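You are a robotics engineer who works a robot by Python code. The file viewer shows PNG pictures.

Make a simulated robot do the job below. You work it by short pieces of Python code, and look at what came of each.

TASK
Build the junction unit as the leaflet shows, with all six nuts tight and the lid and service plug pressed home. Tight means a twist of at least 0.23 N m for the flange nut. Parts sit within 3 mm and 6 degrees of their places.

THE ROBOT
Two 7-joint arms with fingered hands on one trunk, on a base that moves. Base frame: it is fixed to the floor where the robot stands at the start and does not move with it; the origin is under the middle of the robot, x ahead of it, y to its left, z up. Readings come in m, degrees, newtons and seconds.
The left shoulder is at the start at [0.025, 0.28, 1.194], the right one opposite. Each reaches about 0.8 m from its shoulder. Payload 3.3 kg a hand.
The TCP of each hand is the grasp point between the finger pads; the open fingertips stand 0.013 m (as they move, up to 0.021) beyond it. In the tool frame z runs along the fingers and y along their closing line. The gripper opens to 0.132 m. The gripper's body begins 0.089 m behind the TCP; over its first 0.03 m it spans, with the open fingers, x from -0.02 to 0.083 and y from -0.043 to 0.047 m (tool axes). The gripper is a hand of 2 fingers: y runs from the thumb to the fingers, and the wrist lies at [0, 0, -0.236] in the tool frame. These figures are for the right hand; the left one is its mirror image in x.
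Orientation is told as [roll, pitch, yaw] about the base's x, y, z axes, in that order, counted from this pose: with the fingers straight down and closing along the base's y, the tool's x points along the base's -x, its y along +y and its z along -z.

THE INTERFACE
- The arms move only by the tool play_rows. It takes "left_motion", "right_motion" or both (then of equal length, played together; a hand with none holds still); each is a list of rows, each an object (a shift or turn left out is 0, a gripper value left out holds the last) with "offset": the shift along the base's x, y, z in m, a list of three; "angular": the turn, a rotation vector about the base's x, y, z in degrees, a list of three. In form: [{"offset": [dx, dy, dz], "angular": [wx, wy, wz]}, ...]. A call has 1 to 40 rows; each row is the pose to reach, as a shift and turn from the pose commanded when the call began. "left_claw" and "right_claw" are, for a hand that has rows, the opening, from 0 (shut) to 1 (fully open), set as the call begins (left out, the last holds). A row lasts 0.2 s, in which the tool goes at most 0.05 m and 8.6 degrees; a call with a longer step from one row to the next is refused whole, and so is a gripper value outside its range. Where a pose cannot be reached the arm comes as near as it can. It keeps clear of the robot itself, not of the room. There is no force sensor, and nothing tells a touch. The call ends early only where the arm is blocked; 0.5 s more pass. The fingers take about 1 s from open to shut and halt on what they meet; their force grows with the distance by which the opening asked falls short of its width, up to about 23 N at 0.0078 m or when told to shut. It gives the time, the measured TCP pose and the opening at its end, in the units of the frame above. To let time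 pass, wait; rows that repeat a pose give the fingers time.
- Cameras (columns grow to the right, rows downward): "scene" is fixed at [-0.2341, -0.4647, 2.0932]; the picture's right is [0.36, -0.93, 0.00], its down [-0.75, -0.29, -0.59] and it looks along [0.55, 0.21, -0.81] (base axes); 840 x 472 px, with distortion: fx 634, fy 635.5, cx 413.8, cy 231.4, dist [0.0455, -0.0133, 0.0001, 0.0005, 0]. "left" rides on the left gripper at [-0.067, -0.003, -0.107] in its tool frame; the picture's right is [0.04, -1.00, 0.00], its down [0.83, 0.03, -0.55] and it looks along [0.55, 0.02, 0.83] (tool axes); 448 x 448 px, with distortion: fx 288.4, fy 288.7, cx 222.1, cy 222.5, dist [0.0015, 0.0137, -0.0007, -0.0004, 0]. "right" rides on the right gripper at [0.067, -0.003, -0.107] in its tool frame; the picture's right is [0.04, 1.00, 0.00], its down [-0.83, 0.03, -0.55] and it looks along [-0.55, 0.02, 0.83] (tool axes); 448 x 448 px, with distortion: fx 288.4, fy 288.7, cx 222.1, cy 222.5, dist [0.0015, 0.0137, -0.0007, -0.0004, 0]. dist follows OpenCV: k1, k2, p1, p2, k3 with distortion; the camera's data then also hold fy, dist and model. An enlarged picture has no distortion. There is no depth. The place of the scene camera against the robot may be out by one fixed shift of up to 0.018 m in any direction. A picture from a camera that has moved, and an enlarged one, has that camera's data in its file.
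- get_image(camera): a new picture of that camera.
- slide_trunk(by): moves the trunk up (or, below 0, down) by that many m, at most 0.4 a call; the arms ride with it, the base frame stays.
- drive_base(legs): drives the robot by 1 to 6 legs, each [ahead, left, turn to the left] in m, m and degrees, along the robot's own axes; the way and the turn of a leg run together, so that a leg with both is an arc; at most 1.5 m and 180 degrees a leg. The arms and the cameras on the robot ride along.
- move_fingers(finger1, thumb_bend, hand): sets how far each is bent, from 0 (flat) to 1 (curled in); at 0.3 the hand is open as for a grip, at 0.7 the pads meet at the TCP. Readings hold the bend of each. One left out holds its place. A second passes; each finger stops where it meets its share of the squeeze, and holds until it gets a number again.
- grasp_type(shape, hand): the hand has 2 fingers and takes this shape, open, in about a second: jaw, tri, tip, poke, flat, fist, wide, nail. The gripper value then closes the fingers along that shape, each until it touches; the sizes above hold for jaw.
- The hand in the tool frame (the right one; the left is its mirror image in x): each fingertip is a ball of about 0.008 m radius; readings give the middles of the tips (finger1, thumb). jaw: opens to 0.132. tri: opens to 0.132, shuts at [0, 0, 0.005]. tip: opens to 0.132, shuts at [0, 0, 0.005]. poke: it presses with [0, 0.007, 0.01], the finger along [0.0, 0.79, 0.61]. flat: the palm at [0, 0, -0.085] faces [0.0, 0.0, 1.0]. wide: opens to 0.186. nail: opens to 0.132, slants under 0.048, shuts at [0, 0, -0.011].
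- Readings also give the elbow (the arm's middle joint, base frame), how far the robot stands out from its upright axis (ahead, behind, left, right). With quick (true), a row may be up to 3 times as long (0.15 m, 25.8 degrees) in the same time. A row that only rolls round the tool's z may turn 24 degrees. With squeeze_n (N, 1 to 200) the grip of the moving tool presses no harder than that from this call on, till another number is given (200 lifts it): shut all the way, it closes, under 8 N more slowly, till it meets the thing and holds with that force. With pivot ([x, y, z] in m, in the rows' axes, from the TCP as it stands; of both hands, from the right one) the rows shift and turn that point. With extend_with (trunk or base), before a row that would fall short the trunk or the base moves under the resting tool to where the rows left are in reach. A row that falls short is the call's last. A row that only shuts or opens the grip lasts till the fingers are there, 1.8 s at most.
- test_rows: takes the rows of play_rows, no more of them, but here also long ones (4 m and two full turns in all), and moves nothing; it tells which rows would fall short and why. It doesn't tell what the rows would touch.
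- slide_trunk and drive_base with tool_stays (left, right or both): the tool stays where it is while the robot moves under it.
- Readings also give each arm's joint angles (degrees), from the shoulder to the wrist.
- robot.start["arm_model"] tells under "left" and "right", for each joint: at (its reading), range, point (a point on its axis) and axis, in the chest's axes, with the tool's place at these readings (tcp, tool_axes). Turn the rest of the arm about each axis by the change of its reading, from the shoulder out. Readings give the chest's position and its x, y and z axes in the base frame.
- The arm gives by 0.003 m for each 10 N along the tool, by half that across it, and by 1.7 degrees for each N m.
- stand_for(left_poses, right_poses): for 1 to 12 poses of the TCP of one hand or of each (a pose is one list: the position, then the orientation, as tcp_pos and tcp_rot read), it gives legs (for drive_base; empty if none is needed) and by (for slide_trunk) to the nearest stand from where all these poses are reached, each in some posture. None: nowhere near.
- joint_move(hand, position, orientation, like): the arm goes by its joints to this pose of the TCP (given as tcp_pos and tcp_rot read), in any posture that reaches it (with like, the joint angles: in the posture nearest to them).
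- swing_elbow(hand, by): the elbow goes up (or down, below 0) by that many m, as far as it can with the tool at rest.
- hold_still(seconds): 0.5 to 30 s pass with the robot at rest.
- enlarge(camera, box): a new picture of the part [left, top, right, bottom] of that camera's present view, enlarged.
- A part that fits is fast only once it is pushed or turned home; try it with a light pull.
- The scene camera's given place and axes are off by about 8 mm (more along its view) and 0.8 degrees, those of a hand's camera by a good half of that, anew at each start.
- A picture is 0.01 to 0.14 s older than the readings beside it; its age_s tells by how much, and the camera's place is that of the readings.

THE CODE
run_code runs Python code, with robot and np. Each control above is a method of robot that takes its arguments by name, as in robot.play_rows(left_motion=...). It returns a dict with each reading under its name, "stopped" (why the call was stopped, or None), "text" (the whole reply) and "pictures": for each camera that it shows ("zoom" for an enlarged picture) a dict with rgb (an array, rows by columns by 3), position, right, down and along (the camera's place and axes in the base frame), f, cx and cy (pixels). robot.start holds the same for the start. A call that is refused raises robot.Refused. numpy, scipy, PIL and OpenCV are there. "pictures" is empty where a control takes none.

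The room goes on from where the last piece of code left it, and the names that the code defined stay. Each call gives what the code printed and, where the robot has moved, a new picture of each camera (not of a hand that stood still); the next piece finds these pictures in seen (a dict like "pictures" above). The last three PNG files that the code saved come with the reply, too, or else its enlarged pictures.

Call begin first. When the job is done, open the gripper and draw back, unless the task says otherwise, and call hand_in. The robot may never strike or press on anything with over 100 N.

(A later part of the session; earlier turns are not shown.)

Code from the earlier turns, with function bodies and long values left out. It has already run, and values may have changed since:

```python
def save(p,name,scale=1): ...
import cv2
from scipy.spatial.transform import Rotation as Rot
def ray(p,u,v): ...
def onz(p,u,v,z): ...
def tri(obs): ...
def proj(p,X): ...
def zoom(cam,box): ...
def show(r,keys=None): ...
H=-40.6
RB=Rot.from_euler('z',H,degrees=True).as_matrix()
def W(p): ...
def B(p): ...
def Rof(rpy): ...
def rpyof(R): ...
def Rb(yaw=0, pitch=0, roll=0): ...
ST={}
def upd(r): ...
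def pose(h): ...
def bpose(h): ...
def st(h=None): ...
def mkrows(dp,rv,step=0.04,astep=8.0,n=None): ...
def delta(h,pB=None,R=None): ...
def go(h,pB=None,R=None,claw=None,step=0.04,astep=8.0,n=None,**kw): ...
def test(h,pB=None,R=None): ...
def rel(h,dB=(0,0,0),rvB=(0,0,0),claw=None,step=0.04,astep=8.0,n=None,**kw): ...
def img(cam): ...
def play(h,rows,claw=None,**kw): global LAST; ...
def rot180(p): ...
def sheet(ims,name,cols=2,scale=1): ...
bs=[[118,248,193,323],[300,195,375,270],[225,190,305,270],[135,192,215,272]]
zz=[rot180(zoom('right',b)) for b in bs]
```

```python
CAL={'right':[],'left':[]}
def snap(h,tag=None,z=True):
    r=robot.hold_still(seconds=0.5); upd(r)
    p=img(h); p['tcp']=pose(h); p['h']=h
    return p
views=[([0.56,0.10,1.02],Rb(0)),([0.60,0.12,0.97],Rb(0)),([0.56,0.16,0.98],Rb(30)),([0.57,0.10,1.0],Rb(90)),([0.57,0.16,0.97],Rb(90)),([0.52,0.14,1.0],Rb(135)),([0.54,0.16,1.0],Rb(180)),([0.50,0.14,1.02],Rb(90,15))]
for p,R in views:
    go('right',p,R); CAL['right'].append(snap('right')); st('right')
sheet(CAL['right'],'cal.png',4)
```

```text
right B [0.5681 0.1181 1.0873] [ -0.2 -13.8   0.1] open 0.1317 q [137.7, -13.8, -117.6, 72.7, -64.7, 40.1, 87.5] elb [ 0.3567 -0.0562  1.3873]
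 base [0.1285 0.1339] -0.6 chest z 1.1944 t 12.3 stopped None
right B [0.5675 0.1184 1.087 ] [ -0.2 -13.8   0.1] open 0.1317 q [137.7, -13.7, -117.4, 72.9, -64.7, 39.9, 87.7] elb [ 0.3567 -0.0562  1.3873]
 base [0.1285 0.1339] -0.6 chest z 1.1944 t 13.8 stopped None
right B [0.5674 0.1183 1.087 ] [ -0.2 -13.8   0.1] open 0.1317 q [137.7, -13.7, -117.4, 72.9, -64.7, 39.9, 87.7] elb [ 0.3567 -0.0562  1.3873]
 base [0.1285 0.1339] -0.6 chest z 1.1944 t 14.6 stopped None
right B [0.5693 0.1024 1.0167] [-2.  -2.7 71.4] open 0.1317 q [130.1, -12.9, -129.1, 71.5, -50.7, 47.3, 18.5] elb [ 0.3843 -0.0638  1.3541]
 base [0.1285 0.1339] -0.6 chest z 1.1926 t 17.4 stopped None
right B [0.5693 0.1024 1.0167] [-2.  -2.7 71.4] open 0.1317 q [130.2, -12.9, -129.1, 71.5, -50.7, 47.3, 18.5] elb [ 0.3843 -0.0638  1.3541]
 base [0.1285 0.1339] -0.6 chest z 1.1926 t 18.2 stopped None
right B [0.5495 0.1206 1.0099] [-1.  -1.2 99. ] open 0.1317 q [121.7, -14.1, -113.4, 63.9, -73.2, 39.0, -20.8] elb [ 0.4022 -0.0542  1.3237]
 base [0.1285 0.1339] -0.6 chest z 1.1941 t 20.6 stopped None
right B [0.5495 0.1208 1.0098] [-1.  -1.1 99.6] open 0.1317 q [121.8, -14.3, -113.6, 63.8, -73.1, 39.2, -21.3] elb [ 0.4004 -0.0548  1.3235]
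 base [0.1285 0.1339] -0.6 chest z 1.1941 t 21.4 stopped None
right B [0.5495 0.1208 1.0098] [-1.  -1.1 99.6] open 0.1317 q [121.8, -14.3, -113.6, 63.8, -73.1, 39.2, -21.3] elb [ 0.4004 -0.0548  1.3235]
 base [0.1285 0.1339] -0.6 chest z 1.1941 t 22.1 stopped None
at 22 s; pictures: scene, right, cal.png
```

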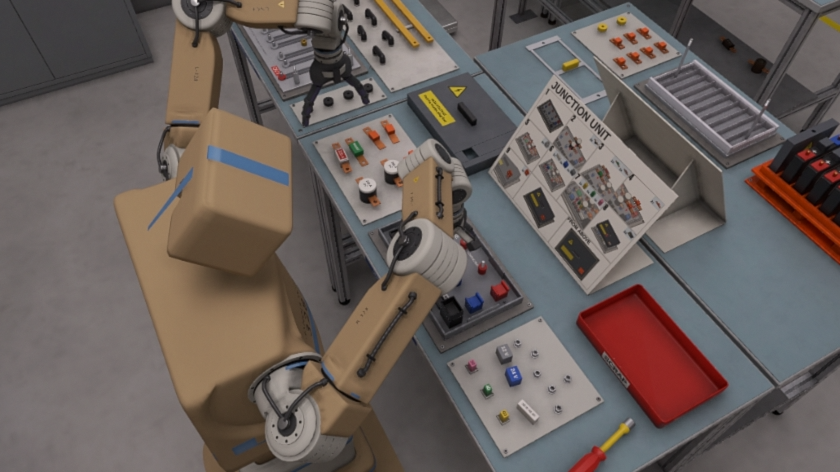

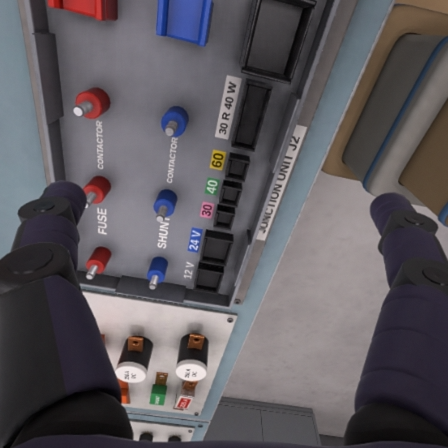

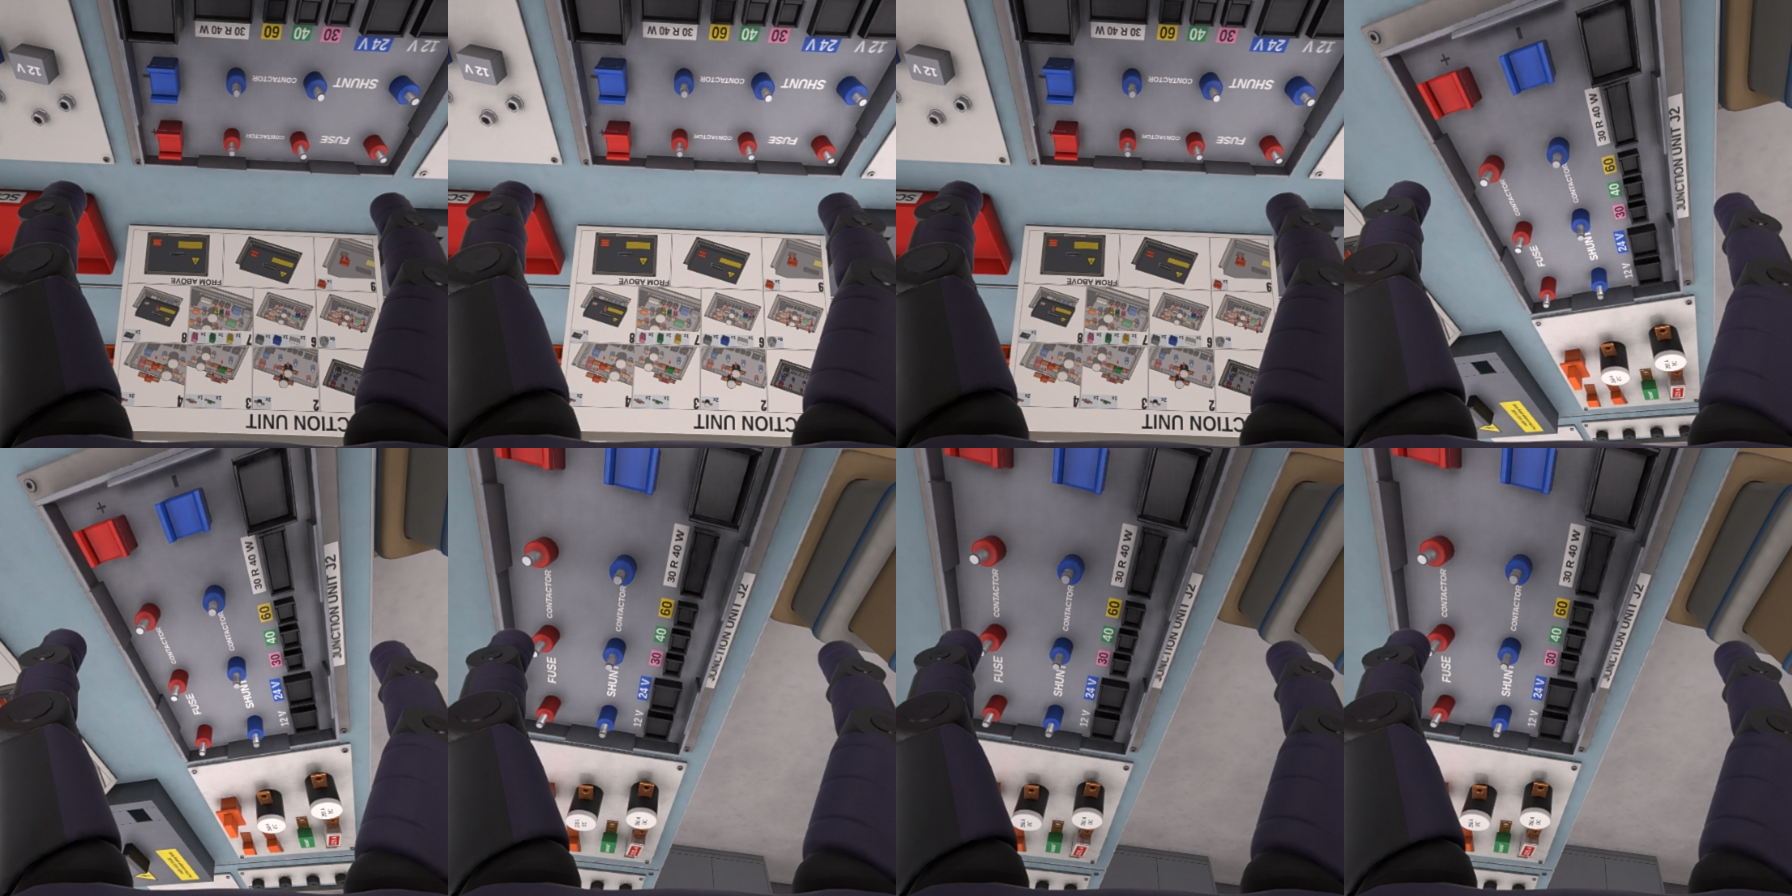

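```python
print(LAST['text']); print(LAST.keys())
print(test('right',[0.52,0.14,1.0],Rb(135)))
print(test('right',[0.50,0.0,1.0],Rb(90)))
print(test('right',[0.57,0.16,0.97],Rb(90)))
```

```text
t: 21.6
left_tcp_pos: [0.7243, 0.0753, 1.1015]
left_tcp_rot: [-0.1, 0.0, 49.4]
left_opening: 0.1321
left_shape: jaw
left_bend: [0.3, 0.3]
left_fingertips: [[-0.0002, 0.0741, 0.0054], [-0.0001, -0.0755, 0.0044]]
left_joint angles: [154.2, 39.1, -143.0, 96.6, -81.4, 42.8, -51.2]
left_elbow: [0.5945, 0.2534, 1.3959]
right_tcp_pos: [0.4958, -0.2658, 1.0098]
right_tcp_rot: [-1.0, -1.1, 59.0]
right_opening: 0.1317
right_shape: jaw
right_bend: [0.3, 0.3]
right_fingertips: [[-0.0006, 0.0738, 0.0052], [0.0008, -0.0737, 0.0046]]
right_joint angles: [121.8, -14.3, -113.6, 63.8, -73.1, 39.2, -21.3]
right_elbow: [0.2683, -0.3022, 1.3235]
right hand out of reach, approached as far as the arm can: row 1 (row 1: the arm would meet the robot's body; short by 0.019 m and 6.0 degrees)
right joints allow a turn about the tool's z of: [200.0, 0.0]
trunk travel left (down, up): [-0.475, 0.286]
robot x, y, heading: [0.1847, 0.018, -41.2]
stands out: [0.502, 0.303, 0.53, 0.341]
chest position: [0.1937, 0.0096, 1.1941]
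chest axes: [[0.7563, -0.6536, -0.0295], [0.6538, 0.7567, -0.0019], [0.0235, -0.0178, 0.9996]]
dict_keys(['stopped', 'text', 't', 'left_tcp_pos', 'left_tcp_rot', 'left_opening', 'left_shape', 'left_bend', 'left_fingertips', 'left_joint angles', 'left_elbow', 'right_tcp_pos', 'right_tcp_rot', 'right_opening', 'right_shape', 'right_bend', 'right_fingertips', 'right_joint angles', 'right_elbow', 'right hand out of reach, approached as far as the arm can', "right joints allow a turn about the tool's z of", 'trunk travel left (down, up)', 'robot x, y, heading', 'stands out', 'chest position', 'chest axes', 'pictures'])
right hand would fall short: row 2, 3, 4, 5 (row 2: the arm would meet the robot's body; short by 0.004 m and 4.0 degrees; the last pose is in reach with the trunk moved by 0.05 m; with extend_with the robot looks for a place from which the rows are in reach)
right fingertips at the last pose, as now bent (base frame): [[0.411, -0.238, 0.994], [0.559, -0.227, 0.995]]
every row is in reach
right fingertips at the last pose, as now bent (base frame): [[0.322, -0.277, 0.994], [0.435, -0.374, 0.995]]
right hand would fall short: row 1, 2 (row 1: the arm would meet the robot's body; short by 0.03 m and 5.0 degrees; no clear posture reaches the last pose from here; it does with the base 0.071 m ahead and 0.071 to the left; it does with the tool turned by [11.0, -10.0, 0.0] degrees about the base axes; with extend_with the robot looks for a place from which the rows are in reach)
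right fingertips at the last pose, as now bent (base frame): [[0.48, -0.201, 0.964], [0.592, -0.298, 0.965]]
at 22 s; pictures: scene
```

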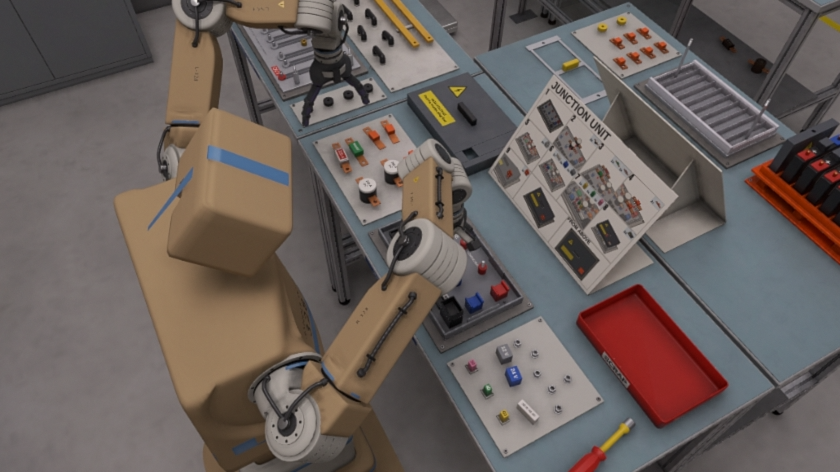

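```python
def play(h,rows,claw=None,**kw):
    a={h+'_motion':rows}
    if claw is not None: a[h+'_claw']=float(claw)
    a.update(kw)
    r=robot.play_rows(**a)
    return fin(r)
STD=set(robot.start.keys())
def fin(r):
    global LAST,SHORT
    LAST=r; SHORT=False
    for k,v in r.items():
        if k in STD and k not in('pictures','text'): ST[k]=v
        elif k not in STD:
            print('NOTE',k,':',v); 
            if 'reach' in k: SHORT=True
    if r['stopped']: print('STOPPED',r['stopped']); SHORT=True
    return r
upd=fin
go('right',[0.48,-0.12,1.05],Rb(90)); st('right')
fin(robot.drive_base(legs=[[0.035,-0.07,0.3]])); st()
for p,R in [([0.57,0.30,1.0],Rb(90)),([0.63,0.12,0.92],Rb(90)),([0.63,0.10,0.92],Rb(90)),([0.57,0.07,0.92],Rb(90)),([0.65,0.55,0.88],Rb(90))]:
    print(p,test('left',p,R).split('\n')[0])
```

```text
NOTE right joints allow a turn about the tool's z of : [180.0, -160.0]
right B [ 0.4797 -0.119   1.0504] [-0.3 -0.2 90.1] open 0.1317 q [138.7, 32.7, -117.2, 115.1, -73.6, 34.9, -12.1] elb [ 0.3422 -0.2877  1.3733]
 base [0.1285 0.1339] -0.6 chest z 1.1933 t 24.1 stopped None
left B [0.5338 0.461  1.1013] [ 0.  -0.1 90.4] open 0.1321 q [154.2, 39.0, -143.1, 96.3, -81.5, 42.9, -51.5] elb [0.3191 0.5091 1.3935]
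right B [ 0.5138 -0.1864  1.0491] [-0.2 -0.2 90.4] open 0.1317 q [138.7, 32.6, -117.2, 115.2, -73.6, 34.9, -12.1] elb [ 0.3761 -0.355   1.3746]
 base [0.1646 0.0603] 0.0 chest z 1.192 t 25.8 stopped None
[0.57, 0.3, 1.0] every row is in reach
[0.63, 0.12, 0.92] every row is in reach
[0.63, 0.1, 0.92] left hand would fall short: row 9 (row 9: the arm would meet the robot's body; short by 0.006 m and 0.0 degrees; the last pose is in reach with the trunk moved by -0.3 m; with extend_with the robot looks for a place from which the rows are in reach)
[0.57, 0.07, 0.92] every row is in reach
[0.65, 0.55, 0.88] every row is in reach
at 26 s; pictures: scene, right, left
```

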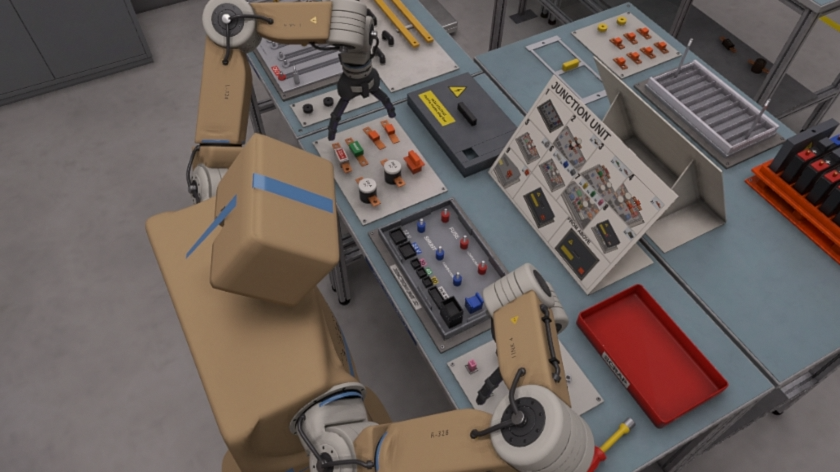

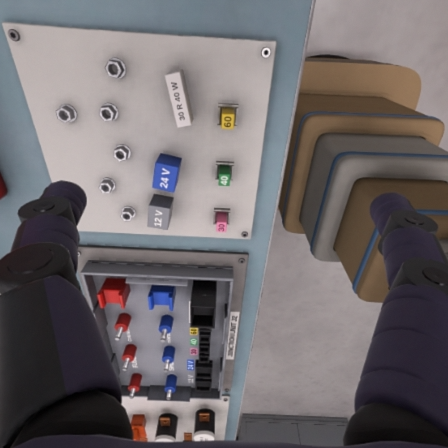

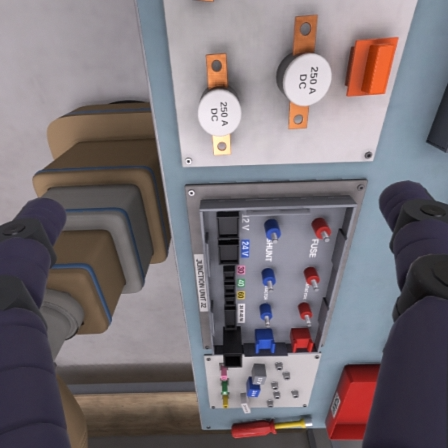

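```python
def fin(r):
    global LAST,SHORT
    LAST=r; SHORT=False
    for k,v in r.items():
        if k in STD:
            if k not in('pictures','text'): ST[k]=v
        elif 'allow a turn' in k: ST[k]=v
        else:
            print('NOTE',k,':',v)
            if 'reach' in k: SHORT=True
    if r['stopped']: print('STOPPED',r['stopped']); SHORT=True
    return r
upd=fin
CAL={'right':CAL['right'][:1]+CAL['right'][3:4]+CAL['right'][5:6],'left':[]}
views=[([0.57,0.30,1.03],Rb(90)),([0.57,0.24,0.97],Rb(90)),([0.55,0.18,0.96],Rb(90)),([0.56,0.20,0.98],Rb(130)),([0.55,0.20,0.97],Rb(180)),([0.52,0.18,1.02],Rb(180)),([0.56,0.20,0.98],Rb(130,0,15)),
([0.58,0.20,0.98],Rb(45)),([0.58,0.18,0.97],Rb(0)),([0.58,0.20,1.0],Rb(90,-20)),([0.58,0.20,0.98],Rb(90,15))]
for p,R in views:
    go('left',p,R); CAL['left'].append(snap('left')); print(*bpose('left'))
sheet(CAL['left'],'cal.png',4)
```

```text
[0.5709 0.301  1.0289] [-0.   0.2 89.9]
[0.5663 0.2383 0.9696] [-0.1 -0.2 89.9]
[0.5524 0.18   0.9603] [ 0.1  0.1 89.9]
[0.5596 0.2004 0.9816] [ -0.1  -0.3 130.3]
[0.5502 0.2008 0.9684] [ -0.1   0.1 180. ]
[0.5185 0.1804 1.0207] [  0.    0.1 180. ]
[0.5601 0.2009 0.9788] [ 15.    0.1 130. ]
[0.5811 0.1975 0.9822] [-0.  -0.1 44.9]
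[0.5793 0.1812 0.9681] [ 0.  -0.1  0.1]
[0.5804 0.1985 1.0025] [  0.2 -20.   89.9]
[0.5795 0.2019 0.9797] [ 0.  15.1 89.7]
at 51 s; pictures: scene, left, cal.png
```

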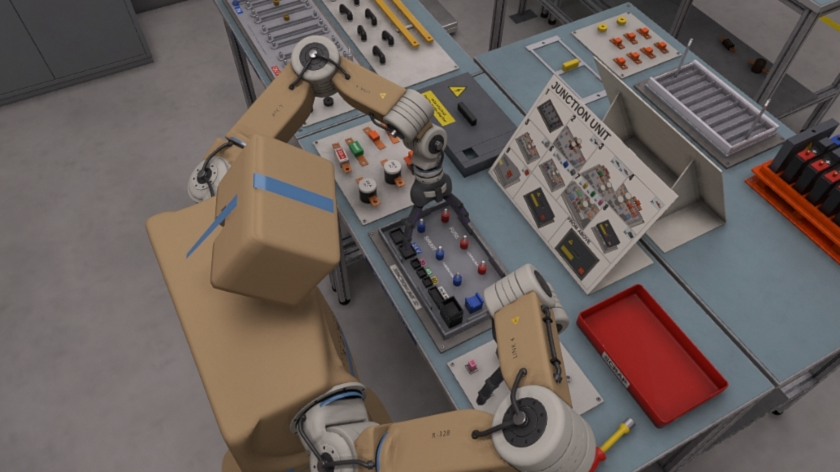

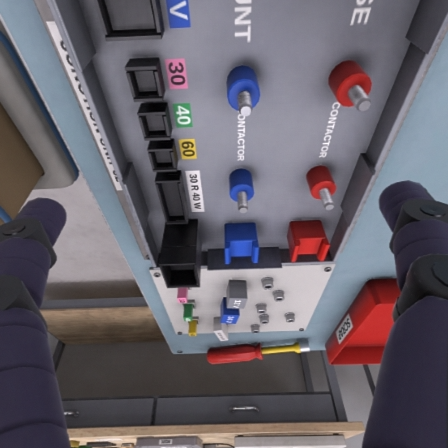

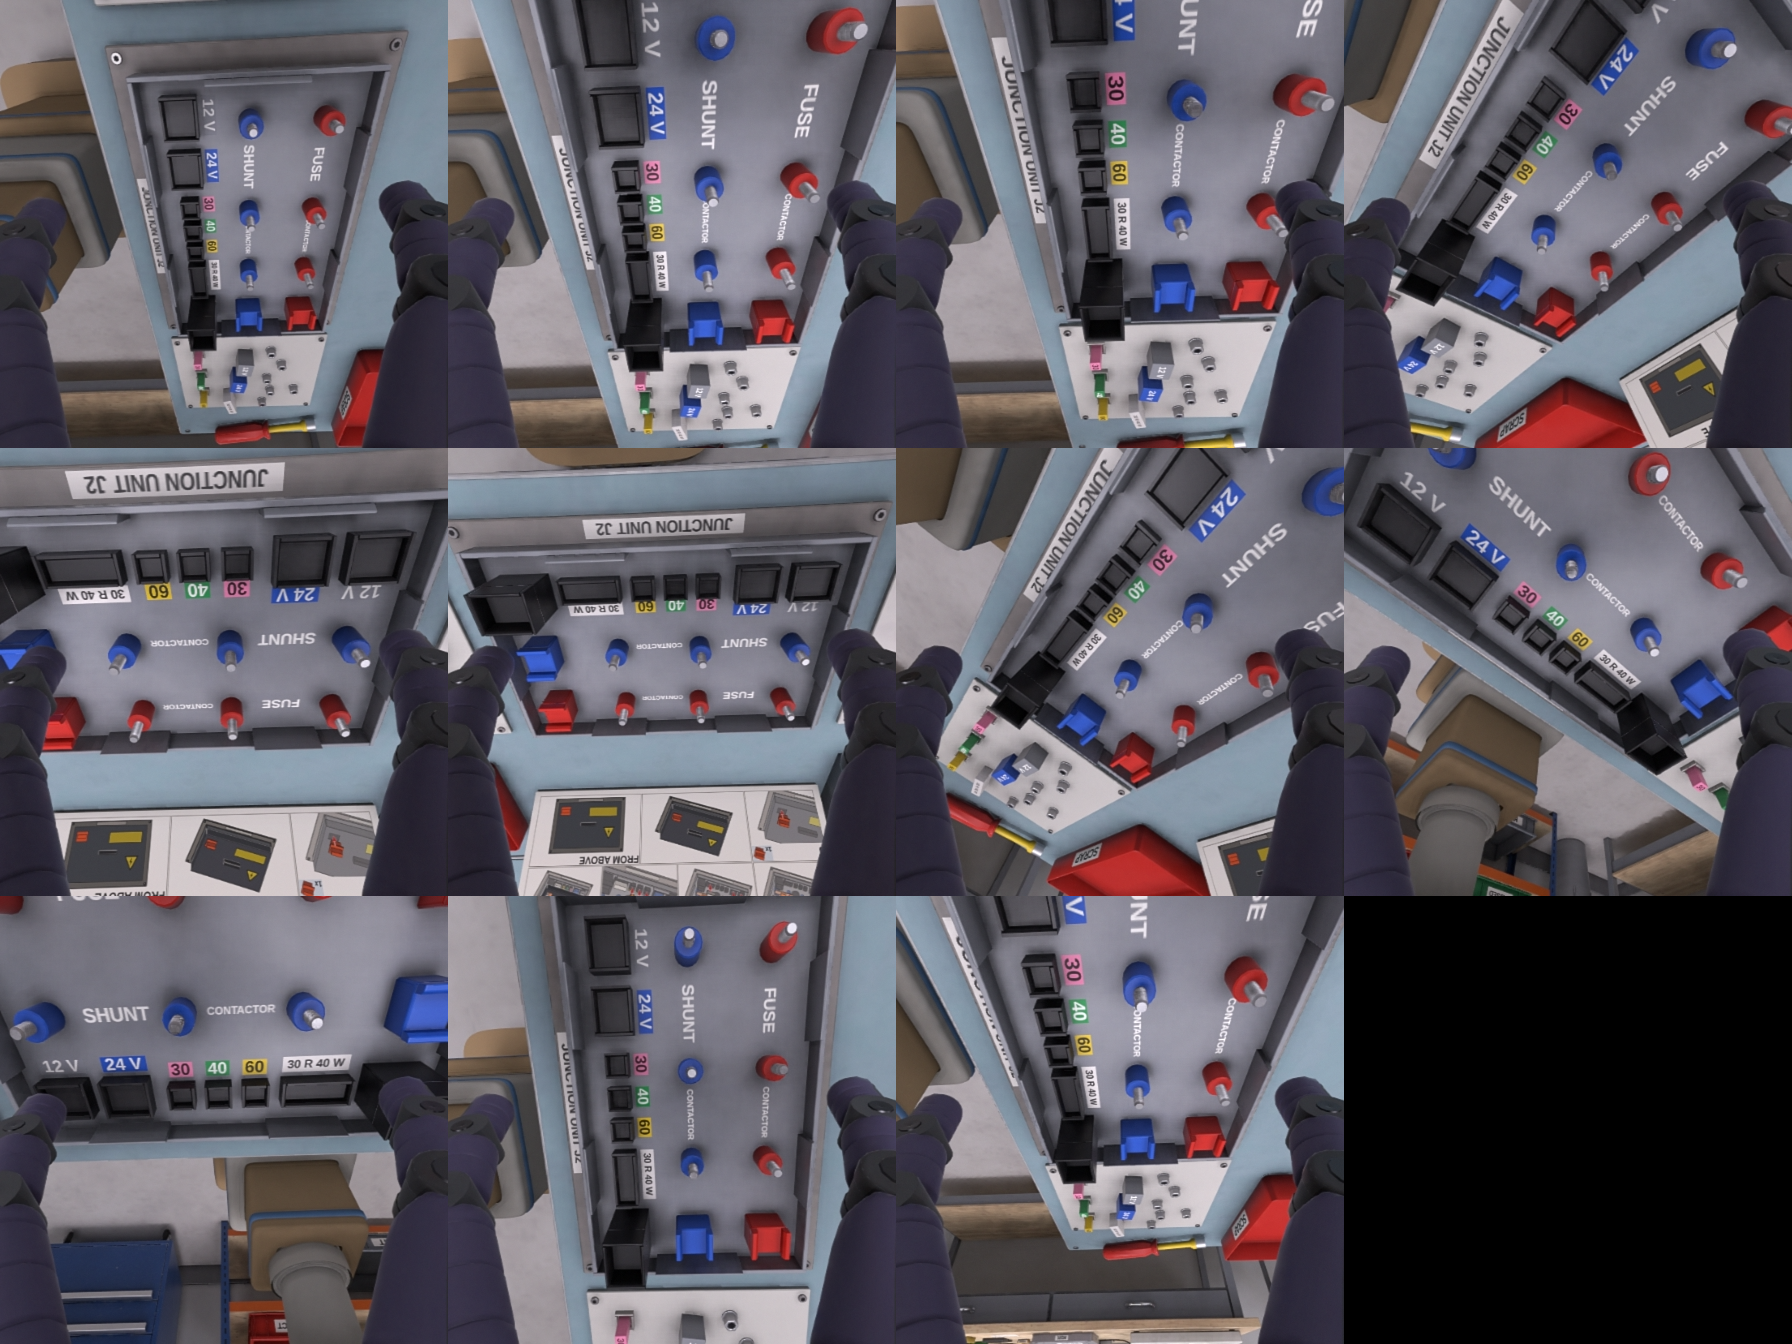

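```python
def camB(p):
    """camera pose in bench frame: centre, R (cols right,down,along)"""
    if 'C' in p: return p['C'],p['Rc']
    R=RB.T@np.stack([p['right'],p['down'],p['along']],1)
    U,_,Vt=np.linalg.svd(R)
    return B(p['position']),U@Vt
def Kd(p):
    f=p['f']; fy=p.get('fy',f) or f
    d=p.get('dist',None)
    return np.array([[f,0,p['cx']],[0,fy,p['cy']],[0,0,1.]]),(np.zeros(5) if d is None else np.asarray(d,float))
def projc(Xc,K,d):
    x=Xc[...,0]/Xc[...,2];y=Xc[...,1]/Xc[...,2];r2=x*x+y*y
    k=1+d[0]*r2+d[1]*r2**2+d[4]*r2**3
    xd=x*k+2*d[2]*x*y+d[3]*(r2+2*x*x);yd=y*k+d[2]*(r2+2*y*y)+2*d[3]*x*y
    return np.stack([K[0,0]*xd+K[0,2],K[1,1]*yd+K[1,2]],-1)
def PB(p,X):
    C,R=camB(p);K,d=Kd(p); return projc((np.asarray(X,float)-C)@R,K,d)
def rayB(p,u,v):
    C,R=camB(p);K,d=Kd(p)
    x,y=cv2.undistortPoints(np.array([[[u,v]]],float),K,d)[0,0]
    r=R@np.array([x,y,1.]); return C,r/np.linalg.norm(r)
def onzB(p,u,v,z):
    o,d=rayB(p,u,v); return o+d*(z-o[2])/d[2]
def triB(obs):
    A=np.zeros((3,3));b=np.zeros(3);rs=[]
    for p,u,v in obs:
        o,d=rayB(p,u,v);M=np.eye(3)-np.outer(d,d);A+=M;b+=M@o;rs.append((o,M))
    X=np.linalg.solve(A,b)
    return X,[round(float(np.linalg.norm(M@(X-o)))*1000,2) for o,M in rs]
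def rect(p,z,u0,u1,v0,v1,res=0.00025):
    """top view: picture up = +u, picture left = +v"""
    us=u1-(np.arange(int(round((u1-u0)/res))))*res; vs=v1-(np.arange(int(round((v1-v0)/res))))*res
    X=np.stack([*np.meshgrid(us,vs,indexing='ij'),np.full((len(us),len(vs)),z)],-1)
    C,R=camB(p);K,d=Kd(p);Xc=(X-C)@R
    m=projc(Xc,K,d).astype(np.float32); m[(Xc[...,2]<0.01)|(np.hypot(Xc[...,0],Xc[...,1])>1.3*Xc[...,2])]=-10
    return cv2.remap(np.ascontiguousarray(p['rgb']),m[...,0],m[...,1],cv2.INTER_CUBIC)
sheet([rect(p,0.865,0.48,0.70,0.02,0.34,0.0007) for p in CAL['left']+CAL['right']],'cal.png',4)
```

```text
at 51 s; pictures: cal.png
```

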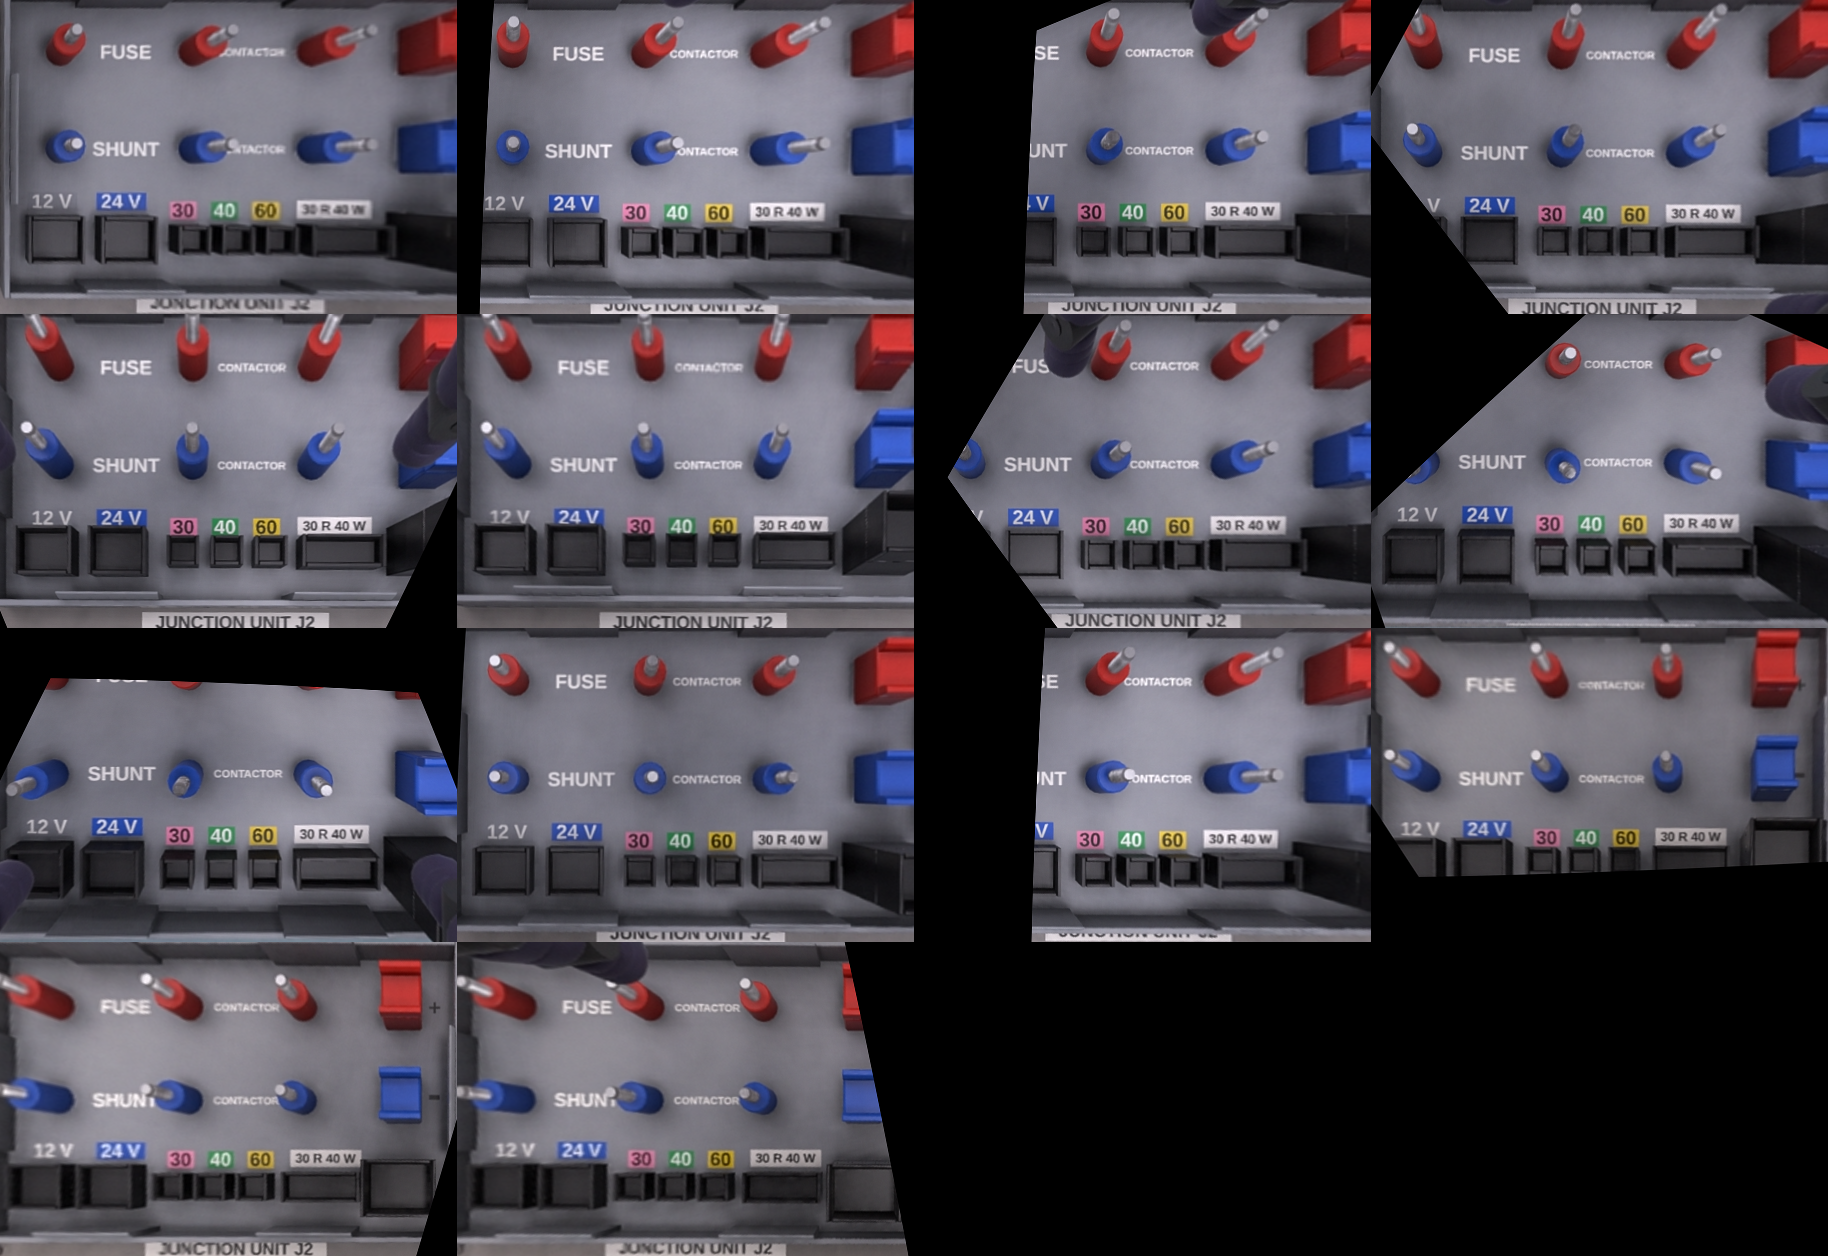

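```python
from scipy.optimize import least_squares
RES=0.00025
def gray(a): return cv2.cvtColor(a,cv2.COLOR_RGB2GRAY).astype(np.float32)
def patch(p,X,hu,hv,res=RES): return rect(p,X[2],X[0]-hu,X[0]+hu,X[1]-hv,X[1]+hv,res)
def mkfeat(p,X,hu,hv): return dict(X=np.array(X,float),hu=hu,hv=hv,T=patch(p,X,hu,hv))
def match(p,f,s=0.008):
    X=f['X']; I=patch(p,X,f['hu']+s,f['hv']+s)
    if (I.max(2)==0).mean()>0.6: return None
    g=lambda a: cv2.GaussianBlur(gray(a),(0,0),1.2)
    m=cv2.matchTemplate(g(I),g(f['T']),cv2.TM_CCOEFF_NORMED)
    i,j=np.unravel_index(np.argmax(m),m.shape)
    if i in(0,m.shape[0]-1) or j in(0,m.shape[1]-1): return None
    di=0.5*(m[i-1,j]-m[i+1,j])/(m[i-1,j]-2*m[i,j]+m[i+1,j]); dj=0.5*(m[i,j-1]-m[i,j+1])/(m[i,j-1]-2*m[i,j]+m[i,j+1])
    sub=I[i:i+f['T'].shape[0],j:j+f['T'].shape[1]]
    if (sub.max(2)==0).mean()>0.01: return None
    Y=X+np.array([s-(i+di)*RES,s-(j+dj)*RES,0])
    return PB(p,Y),float(m[i,j])
ref=CAL['left'][9]
FE={}
for n,(x,y,hv) in dict(FU=(111,54,.010),SE=(137,54,.010),C1=(233,54,.011),C2=(267,54,.011),SH=(107,151,.012),NT=(141,151,.012),C3=(233,151,.011),C4=(267,151,.011),V12=(50,203,.015),V24=(119,203,.017),f30=(182,211,.011),f40=(224,211,.011),f60=(265,211,.011),R30=(315,211,.013),W40=(352,211,.013)).items():
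    FE[n]=mkfeat(ref,[0.70-y*.0007,0.34-x*.0007,0.865],0.006,hv)
IM=CAL['left']+CAL['right']
def getobs(ims,thr=0.88,s=0.008):
    O=[]
    for k,p in enumerate(ims):
        for n,f in FE.items():
            m=match(p,f,s)
            if m and m[1]>thr: O.append((k,n,m[0]))
    return O
O=getobs(IM); print([sum(o[0]==k for o in O) for k in range(len(IM))])
def rawB(p):
    R=RB.T@np.stack([p['right'],p['down'],p['along']],1); U,_,Vt=np.linalg.svd(R)
    return B(p['position']),U@Vt
def apply(C,R,x): return C+R@x[:3], R@Rot.from_rotvec(x[3:]).as_matrix()
def BA(IM,O):
    names=list(FE); nI=len(IM)
    raw=[rawB(p) for p in IM]; KD=[Kd(p) for p in IM]
    def unpack(x): return {'left':x[:6],'right':x[6:12]},x[12],x[13:13+2*len(names)].reshape(-1,2),x[13+2*len(names):].reshape(-1,6)
    def poses(x):
        he,z,P,D=unpack(x); out=[]
        for k,p in enumerate(IM):
            C,R=apply(*raw[k],he[p['h']]); out.append((C+D[k,:3],Rot.from_rotvec(D[k,3:]).as_matrix()@R))
        return out
    idx=[[ (names.index(o[1]),o[2]) for o in O if o[0]==k] for k in range(nI)]
    def f(x):
        he,z,P,D=unpack(x); ps=poses(x); r=[]
        for k in range(nI):
            if not idx[k]: continue
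            X=np.array([[*P[i],z] for i,_ in idx[k]]); uv=np.array([u for _,u in idx[k]])
            r.append(((projc((X-ps[k][0])@ps[k][1],*KD[k])-uv)/0.2).ravel())
        r.append((D/np.array([.001]*3+[np.radians(.15)]*3)).ravel())
        r.append(x[:12]/np.array(([.004]*3+[np.radians(.5)]*3)*2))
        return np.concatenate(r)
    x0=np.concatenate([np.zeros(12),[0.865],np.array([FE[n]['X'][:2] for n in names]).ravel(),np.zeros(6*nI)])
    s=least_squares(f,x0,loss='soft_l1',x_scale=0.001)
    he,z,P,D=unpack(s.x)
    cov=np.linalg.inv(s.jac.T@s.jac)
    print('rms px',np.sqrt(np.mean((s.fun[:2*len(O)]*0.2)**2)),'z',z,'sd',np.sqrt(np.diag(cov))[:13]*1000)
    for h in he: print(h,he[h][:3]*1000,np.degrees(he[h][3:]))
    print('dev mm',D[:,:3].std(0)*1000,'deg',np.degrees(D[:,3:].std(0)))
    return he,z,dict(zip(names,P)),poses(s.x),D
HE,zf,P,ps,D=BA(IM,O)
print(np.round(np.c_[D[:,:3]*1000,np.degrees(D[:,3:])],2)); print(P)
```

```text
[13, 14, 10, 14, 15, 13, 12, 13, 11, 15, 8, 12, 8, 10]
rms px 0.033178987868105456 z 0.8649842560101539 sd [0.6518 1.1595 1.8337 1.3068 2.7698 3.9402 1.2279 1.5364 1.9309 2.8017 4.2076 4.0053 2.2447]
left [ 1.05    0.1652 10.026 ] [0.1594 0.0279 0.2657]
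right [-3.6599  1.8342 -1.6476] [ 0.2844 -0.3855 -0.0264]
dev mm [0.3353 0.4123 0.5395] deg [0.0369 0.0351 0.0484]
[[-0.66  0.08 -0.06  0.    0.08  0.  ]
 [ 0.38 -0.87  0.9  -0.04 -0.05  0.01]
 [ 0.42 -0.07  0.2   0.   -0.06 -0.05]
 [ 0.47 -0.01 -0.    0.02 -0.02  0.04]
 [-0.37 -0.21  0.71 -0.07 -0.04 -0.02]
 [ 0.05 -0.06  0.01  0.02 -0.01  0.08]
 [-0.07  1.07 -1.15  0.06  0.01 -0.02]
 [-0.02  0.14 -0.72  0.05  0.    0.06]
 [-0.2   0.34 -0.63 -0.01  0.02 -0.1 ]
 [ 0.12  0.27 -0.06  0.05 -0.   -0.02]
 [-0.56 -0.13  0.38 -0.02  0.02 -0.03]
 [ 0.18 -0.13  0.42 -0.01 -0.05 -0.05]
 [ 0.2   0.11 -0.36 -0.04 -0.   -0.03]
 [-0.05 -0.42  0.15 -0.04  0.01  0.06]]
{'FU': array([0.6608, 0.2592]), 'SE': array([0.6607, 0.2416]), 'C1': array([0.6603, 0.177 ]), 'C2': array([0.6602, 0.1541]), 'SH': array([0.5954, 0.2622]), 'NT': array([0.5953, 0.2392]), 'C3': array([0.595 , 0.1773]), 'C4': array([0.5948, 0.1544]), 'V12': array([0.5605, 0.3008]), 'V24': array([0.5603, 0.2542]), 'f30': array([0.5547, 0.2118]), 'f40': array([0.5547, 0.1835]), 'f60': array([0.5545, 0.156 ]), 'R30': array([0.5543, 0.1224]), 'W40': array([0.5543, 0.0975])}
at 51 s; pictures: none, as the robot has not moved
```

```python
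CMD={}
def reset_cmd(h=None):
    for k in ([h] if h else ['left','right']):
        p,R=pose(k); CMD[k]=dict(p=B(p),R=RB.T@R,n=1)
reset_cmd()
def RbB(yaw=0,pitch=0,roll=0): return Rof([roll,pitch,yaw])
def playB(h,rows,claw=None,free=True,**kw):
    """rows: list of (dp,rv) in bench frame from the commanded pose"""
    rr=[dict(offset=[float(x) for x in W(a)],angular=[float(x) for x in W(b)]) for a,b in rows]
    r=play(h,rr,claw,**kw)
    c=CMD[h]
    if SHORT: reset_cmd(h); return r
    c['p']=c['p']+np.asarray(rows[-1][0],float); c['R']=Rot.from_rotvec(rows[-1][1],degrees=True).as_matrix()@c['R']
    if free and (np.linalg.norm(rows[-1][0])>0.02 or np.linalg.norm(rows[-1][1])>10):
        p,R=pose(h); c['n']+=1; k=max(1/c['n'],0.08)
        c['p']=c['p']+k*(B(p)-c['p']); c['R']=Rot.from_rotvec(k*Rot.from_matrix(RB.T@R@c['R'].T).as_rotvec()).as_matrix()@c['R']
    return r
def lin(dp,rv,step=0.04,astep=8.0,n=None):
    dp=np.asarray(dp,float);rv=np.asarray(rv,float)
    n=max(n or 1,int(np.ceil(np.linalg.norm(dp)/step-1e-9)),int(np.ceil(np.linalg.norm(rv)/astep-1e-9)))
    return [(dp*(i+1)/n,rv*(i+1)/n) for i in range(n)]
def rel(h,dp=(0,0,0),rv=(0,0,0),claw=None,step=0.04,astep=8.0,n=None,free=True,**kw):
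    return playB(h,lin(dp,rv,step,astep,n),claw,free,**kw)
def dlt(h,p=None,R=None):
    c=CMD[h]
    return (np.zeros(3) if p is None else np.asarray(p,float)-c['p']),(np.zeros(3) if R is None else Rot.from_matrix(R@c['R'].T).as_rotvec(degrees=True))
def go(h,p=None,R=None,**kw): return rel(h,*dlt(h,p,R),**kw)
def test(h,p=None,R=None):
    rr=[dict(offset=[float(x) for x in W(a)],angular=[float(x) for x in W(b)]) for a,b in lin(*dlt(h,p,R))]
    return robot.test_rows(**{h+'_motion':rr})['text'].split('\n')[0]
def snap(h,wait=0.5):
    if wait: fin(robot.hold_still(seconds=wait))
    p=img(h); p['tcp']=pose(h); p['h']=h; p['cmd']=(CMD[h]['p'].copy(),CMD[h]['R'].copy())
    return p
def aim(h,R,look,d):
    """TCP position that puts 'look' on the camera axis at distance d"""
    sx=-1 if h=='left' else 1
    cam=np.array([0.067*sx,-0.003,-0.107]); al=np.array([-0.55*sx,0.02,0.83])
    return np.asarray(look)-R@(cam+al*d)
look=[0.60,0.21,0.865]
views=[(RbB(90,0,35),0.25),(RbB(90,0,-30),0.26),(RbB(90,-35),0.26),(RbB(180,-25),0.33),(RbB(0,-40),0.25),(RbB(135,-25,20),0.26),(RbB(45,-30,25),0.26),(RbB(180,20),0.25),(RbB(135,0,0),0.26)]
for R,d in views:
    p=aim('left',R,look,d); print(p,R[:,2],test('left',p,R))
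```

```text
[0.6593 0.2805 0.9462] [-0.5736  0.     -0.8192] left hand would fall short: row 3, 4, 5 (row 3: joint 3 at its end (1 is at the shoulder); short by 0.012 m and 4.0 degrees; no clear posture reaches the last pose from here; it does with the base 0.2 m ahead and 0.0 to the left; it does with the tool turned by [-19.0, -23.0, 0.0] degrees about the base axes; with extend_with the robot looks for a place from which the rows are in reach)
[0.5475 0.286  0.9603] [ 0.5   -0.    -0.866] every row is in reach
[0.6022 0.2099 0.9977] [ 0.      0.5736 -0.8192] left hand would fall short: row 6, 7 (row 6: the arm would meet the robot's body; short by 0.005 m and 9.0 degrees; no clear posture reaches the last pose from here; it does with the base 0.0 m ahead and -0.1 to the left; it does with the tool turned by [-14.0, 0.0, -6.0] degrees about the base axes; with extend_with the robot looks for a place from which the rows are in reach)
[0.5668 0.2136 1.0647] [-0.4226  0.     -0.9063] left hand would fall short: row 11, 12, 13 (row 11: joint 3 at its end (1 is at the shoulder); short by 0.004 m and 4.0 degrees; the last pose is in reach with the trunk moved by -0.1 m; with extend_with the robot looks for a place from which the rows are in reach)
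[0.5894 0.208  0.9873] [ 0.6428  0.     -0.766 ] every row is in reach
[0.6094 0.2562 0.9891] [-0.5227  0.039  -0.8517] left hand would fall short: row 7, 8, 9 (row 7: joint 3 at its end (1 is at the shoulder); short by 0.009 m and 10.0 degrees; the last pose is in reach with the trunk moved by 0.1 m; with extend_with the robot looks for a place from which the rows are in reach)
[0.6459 0.1881 0.9876] [ 0.0216  0.6193 -0.7849] left hand would fall short: row 5, 6, 7, 8, 9 (row 5: the arm would meet the robot's body; short by 0.004 m and 3.0 degrees; no clear posture reaches the last pose from here; it does with the base 0.0 m ahead and -0.2 to the left; it does with the tool turned by [-26.0, -2.0, -15.0] degrees about the base axes; with extend_with the robot looks for a place from which the rows are in reach)
[0.4994 0.212  0.9353] [ 0.342  -0.     -0.9397] every row is in reach
[0.5478 0.2653 0.9738] [ 0.  0. -1.] every row is in reach
at 51 s; pictures: scene
```

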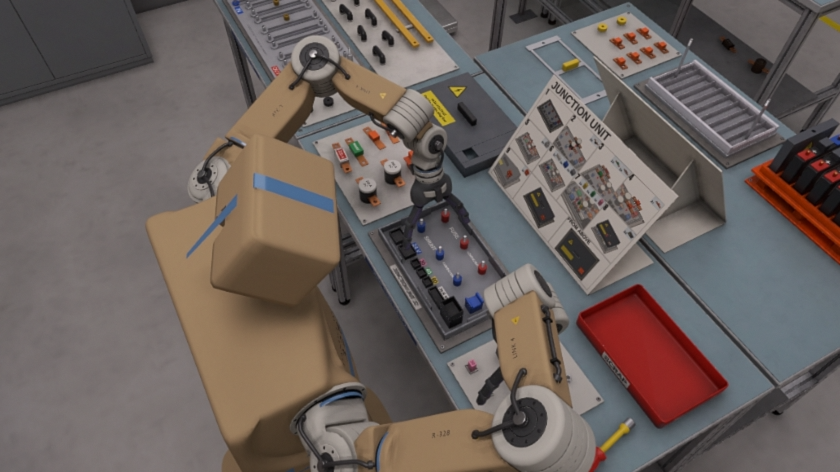

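```python
def tiltR(yaw,rv): return Rot.from_rotvec(rv,degrees=True).as_matrix()@RbB(yaw)
views=[(RbB(90,0,-30),0.31),(RbB(0,-40),0.25),(RbB(0,-55),0.27),(tiltR(30,[0,-45,0]),0.27),(tiltR(0,[-30,-20,0]),0.29),(tiltR(0,[-30,0,0]),0.32),(tiltR(60,[0,-35,0]),0.29),(RbB(60),0.26),(RbB(120),0.26),(RbB(170,-10),0.27),(RbB(90,-10),0.24)]
for R,d in views:
    p=aim('left',R,look,d)
    low=min((p+R@np.array([0,s*0.083,0.013]))[2] for s in(1,-1))
    t=test('left',p,R)
    if low<0.945 or 'every row' not in t: print('skip',p,low,t[:90]); continue
    go('left',p,R); CAL['left'].append(snap('left')); print(p,bpose('left')[0]-p)
IM=CAL['left']+CAL['right']
O=getobs(IM,s=0.011); print([sum(o[0]==k for o in O) for k in range(len(IM))])
HE,zf,P,ps,D=BA(IM,O)
print(np.round(np.c_[D[:,:3]*1000,np.degrees(D[:,3:])],2))
```

```text
skip [0.5276 0.3135 0.9968] 0.9440052879396034 left hand would fall short: row 5 (row 5: joint 4 at its end (1 is at the shoulder); short
[0.5894 0.208  0.9873] [-0.0005 -0.0004 -0.0009]
skip [0.5508 0.2076 0.9989] 0.9914701986336967 left hand would fall short: row 2 (row 2: the arm would meet the robot's body; short by 0.
[0.568  0.2487 0.9986] [ 0.0006 -0.0014 -0.001 ]
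[0.6432 0.2812 1.0047] [ 0.0004 -0.0003 -0.0009]
[0.709  0.2864 1.0041] [ 0.0012 -0.001  -0.0012]
[0.5632 0.2887 1.0024] [ 0.0003 -0.0004  0.0018]
[0.6399 0.2747 0.9738] [ 0.0002 -0.0004  0.0003]
[0.5639 0.2769 0.9738] [ 0.0001 -0.0001 -0.0007]
[0.5414 0.2228 0.9945] [ 0.0005 -0.0018  0.    ]
[0.6018 0.258  0.9671] [ 0.0006 -0.0004 -0.0014]
[13, 14, 10, 14, 15, 13, 12, 13, 11, 15, 8, 15, 15, 12, 11, 14, 13, 14, 15, 13, 14, 10, 14]
rms px 0.033521658340481285 z 0.8650732997328967 sd [0.3853 0.4767 1.2392 0.9109 1.3113 2.1972 0.8997 1.039  1.4352 2.3    2.6753 2.5398 0.9762]
left [ 1.195   0.1162 10.2858] [ 0.1814 -0.0624  0.3736]
right [-3.015   2.1994 -1.6741] [ 0.3685 -0.5086  0.054 ]
dev mm [0.3567 0.379  0.5164] deg [0.0411 0.034  0.0554]
[[-0.54 -0.01 -0.07 -0.03  0.07 -0.  ]
 [ 0.4  -0.87  0.97 -0.07 -0.05  0.01]
 [ 0.35 -0.01  0.36 -0.02 -0.05 -0.06]
 [ 0.44  0.07  0.12 -0.01 -0.01  0.03]
 [-0.44 -0.12  0.9  -0.07 -0.03 -0.03]
 [-0.01  0.08  0.13  0.03 -0.01  0.08]
 [-0.09  1.16 -1.04  0.06  0.02 -0.02]
 [-0.1   0.09 -0.63  0.02  0.02  0.06]
 [-0.37  0.31 -0.48 -0.03  0.04 -0.1 ]
 [ 0.15  0.21  0.02  0.02 -0.   -0.04]
 [-0.64 -0.11  0.45 -0.05  0.04 -0.03]
 [ 0.13  0.12 -0.01  0.05 -0.06 -0.12]
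 [-0.29  0.    0.14  0.07 -0.03  0.06]
 [-0.21 -0.17 -0.03  0.01  0.04  0.01]
 [ 0.44  0.41 -0.45 -0.06  0.01  0.02]
 [ 0.82 -0.4  -1.06  0.01 -0.02 -0.01]
 [-0.12 -0.14  0.53  0.01  0.    0.  ]
 [-0.22 -0.47 -0.24 -0.01  0.03  0.08]
 [-0.15  0.09  0.47  0.01  0.01 -0.04]
 [ 0.43  0.48 -0.46  0.06 -0.04  0.11]
 [ 0.16 -0.29  0.24 -0.03 -0.05 -0.04]
 [ 0.15  0.04 -0.27 -0.03  0.02 -0.03]
 [-0.22 -0.28  0.22 -0.04  0.01  0.04]]
at 75 s; pictures: scene, left
```

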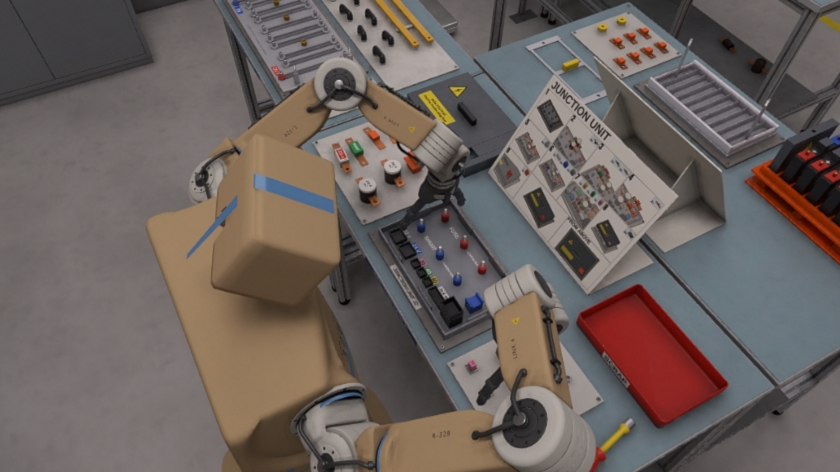

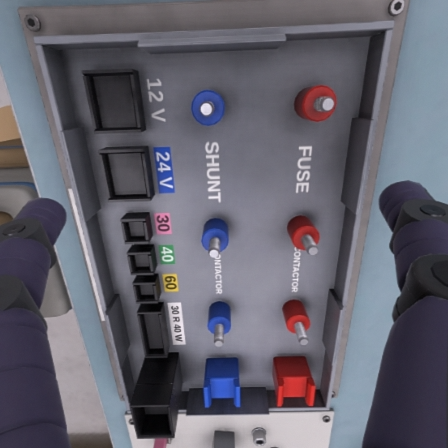

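```python
sl=np.mean([(P['FU'][0]-P['C2'][0])/(P['FU'][1]-P['C2'][1]),(P['SH'][0]-P['C4'][0])/(P['SH'][1]-P['C4'][1])]); print(np.degrees(sl))
RBold=RB.copy(); H=H-np.degrees(sl); RB=Rot.from_euler('z',H,degrees=True).as_matrix(); Q=RB.T@RBold
for h in CMD: CMD[h]['p']=Q@CMD[h]['p']; CMD[h]['R']=Q@CMD[h]['R']
for p,(C,R) in zip(IM,ps): p['C'],p['Rc']=Q@C,Q@R
for n in FE: FE[n]=mkfeat(ref,Q@np.array([*P[n],zf]),FE[n]['hu'],FE[n]['hv'])
O=getobs(IM,s=0.003,thr=0.9)
HE,zf,P,ps,D=BA(IM,O)
for p,(C,R) in zip(IM,ps): p['C'],p['Rc']=C,R
for n in FE: FE[n]=mkfeat(ref,np.array([*P[n],zf]),FE[n]['hu'],FE[n]['hv'])
MOUNT={}
def setmount():
    for h in HE:
        ts=[];Rs=[]
        for p in CAL[h]:
            C,R=apply(*rawB(p),HE[h]); tp,tR=B(p['tcp'][0]),RB.T@p['tcp'][1]
            ts.append(tR.T@(C-tp)); Rs.append(tR.T@R)
        MOUNT[h]=(np.mean(ts,0),Rot.from_matrix(Rs).mean().as_matrix()); print(h,MOUNT[h][0],np.std(ts,0))
setmount()
print(H,P)
def grid(im,u0,u1,v0,v1,res,step=0.01):
    im=np.ascontiguousarray(im).copy()
    for u in np.arange(np.ceil(u0/step)*step,u1,step):
        y=int(round((u1-u)/res)); cv2.line(im,(0,y),(8,y),(255,255,0),1); cv2.putText(im,'%d'%round(u*1000),(9,y+4),0,0.35,(255,255,0),1)
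    for v in np.arange(np.ceil(v0/step)*step,v1,step):
        x=int(round((v1-v)/res)); cv2.line(im,(x,0),(x,8),(255,255,0),1); cv2.putText(im,'%d'%round(v*1000),(x-11,20),0,0.35,(255,255,0),1)
    return im
def avgrect(ims,z,u0,u1,v0,v1,res):
    A=np.array([rect(p,z,u0,u1,v0,v1,res) for p in ims]).astype(float); A[A.max(3)==0]=np.nan
    return np.nan_to_num(np.nanmedian(A,0)).astype(np.uint8)
import warnings; warnings.filterwarnings('ignore')
sheet([grid(avgrect(CAL['left'],z,0.575,0.68,0.10,0.31,0.0003),0.575,0.68,0.10,0.31,0.0003) for z in (0.883,0.885,0.887,0.899,0.901,0.903)],'cal.png',2)
```

```text
0.44561194809971905
rms px 0.0314638673406999 z 0.8650315281560397 sd [0.3864 0.4759 1.2356 0.9124 1.3167 2.1999 0.8708 1.0214 1.4302 2.2    2.5853 2.5223 0.9752]
left [ 1.235   0.093  10.3414] [ 0.183  -0.0698  0.3879]
right [-3.0617  2.1386 -1.6357] [ 0.3606 -0.5083  0.0856]
dev mm [0.3552 0.3746 0.5112] deg [0.0414 0.0327 0.0555]
left [-0.0609 -0.0037 -0.0984] [0.0007 0.0007 0.0008]
right [ 0.0657 -0.0049 -0.1099] [0.0006 0.0007 0.0005]
-41.04561194809972 {'FU': array([0.6586, 0.264 ]), 'SE': array([0.6586, 0.2464]), 'C1': array([0.6586, 0.1818]), 'C2': array([0.6586, 0.159 ]), 'SH': array([0.5934, 0.2666]), 'NT': array([0.5933, 0.2437]), 'C3': array([0.5934, 0.1818]), 'C4': array([0.5933, 0.159 ]), 'V12': array([0.5584, 0.3051]), 'V24': array([0.5583, 0.2586]), 'f30': array([0.553 , 0.2162]), 'f40': array([0.5531, 0.1878]), 'f60': array([0.5531, 0.1603]), 'R30': array([0.553 , 0.1267]), 'W40': array([0.5531, 0.1019])}
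at 75 s; pictures: cal.png
```

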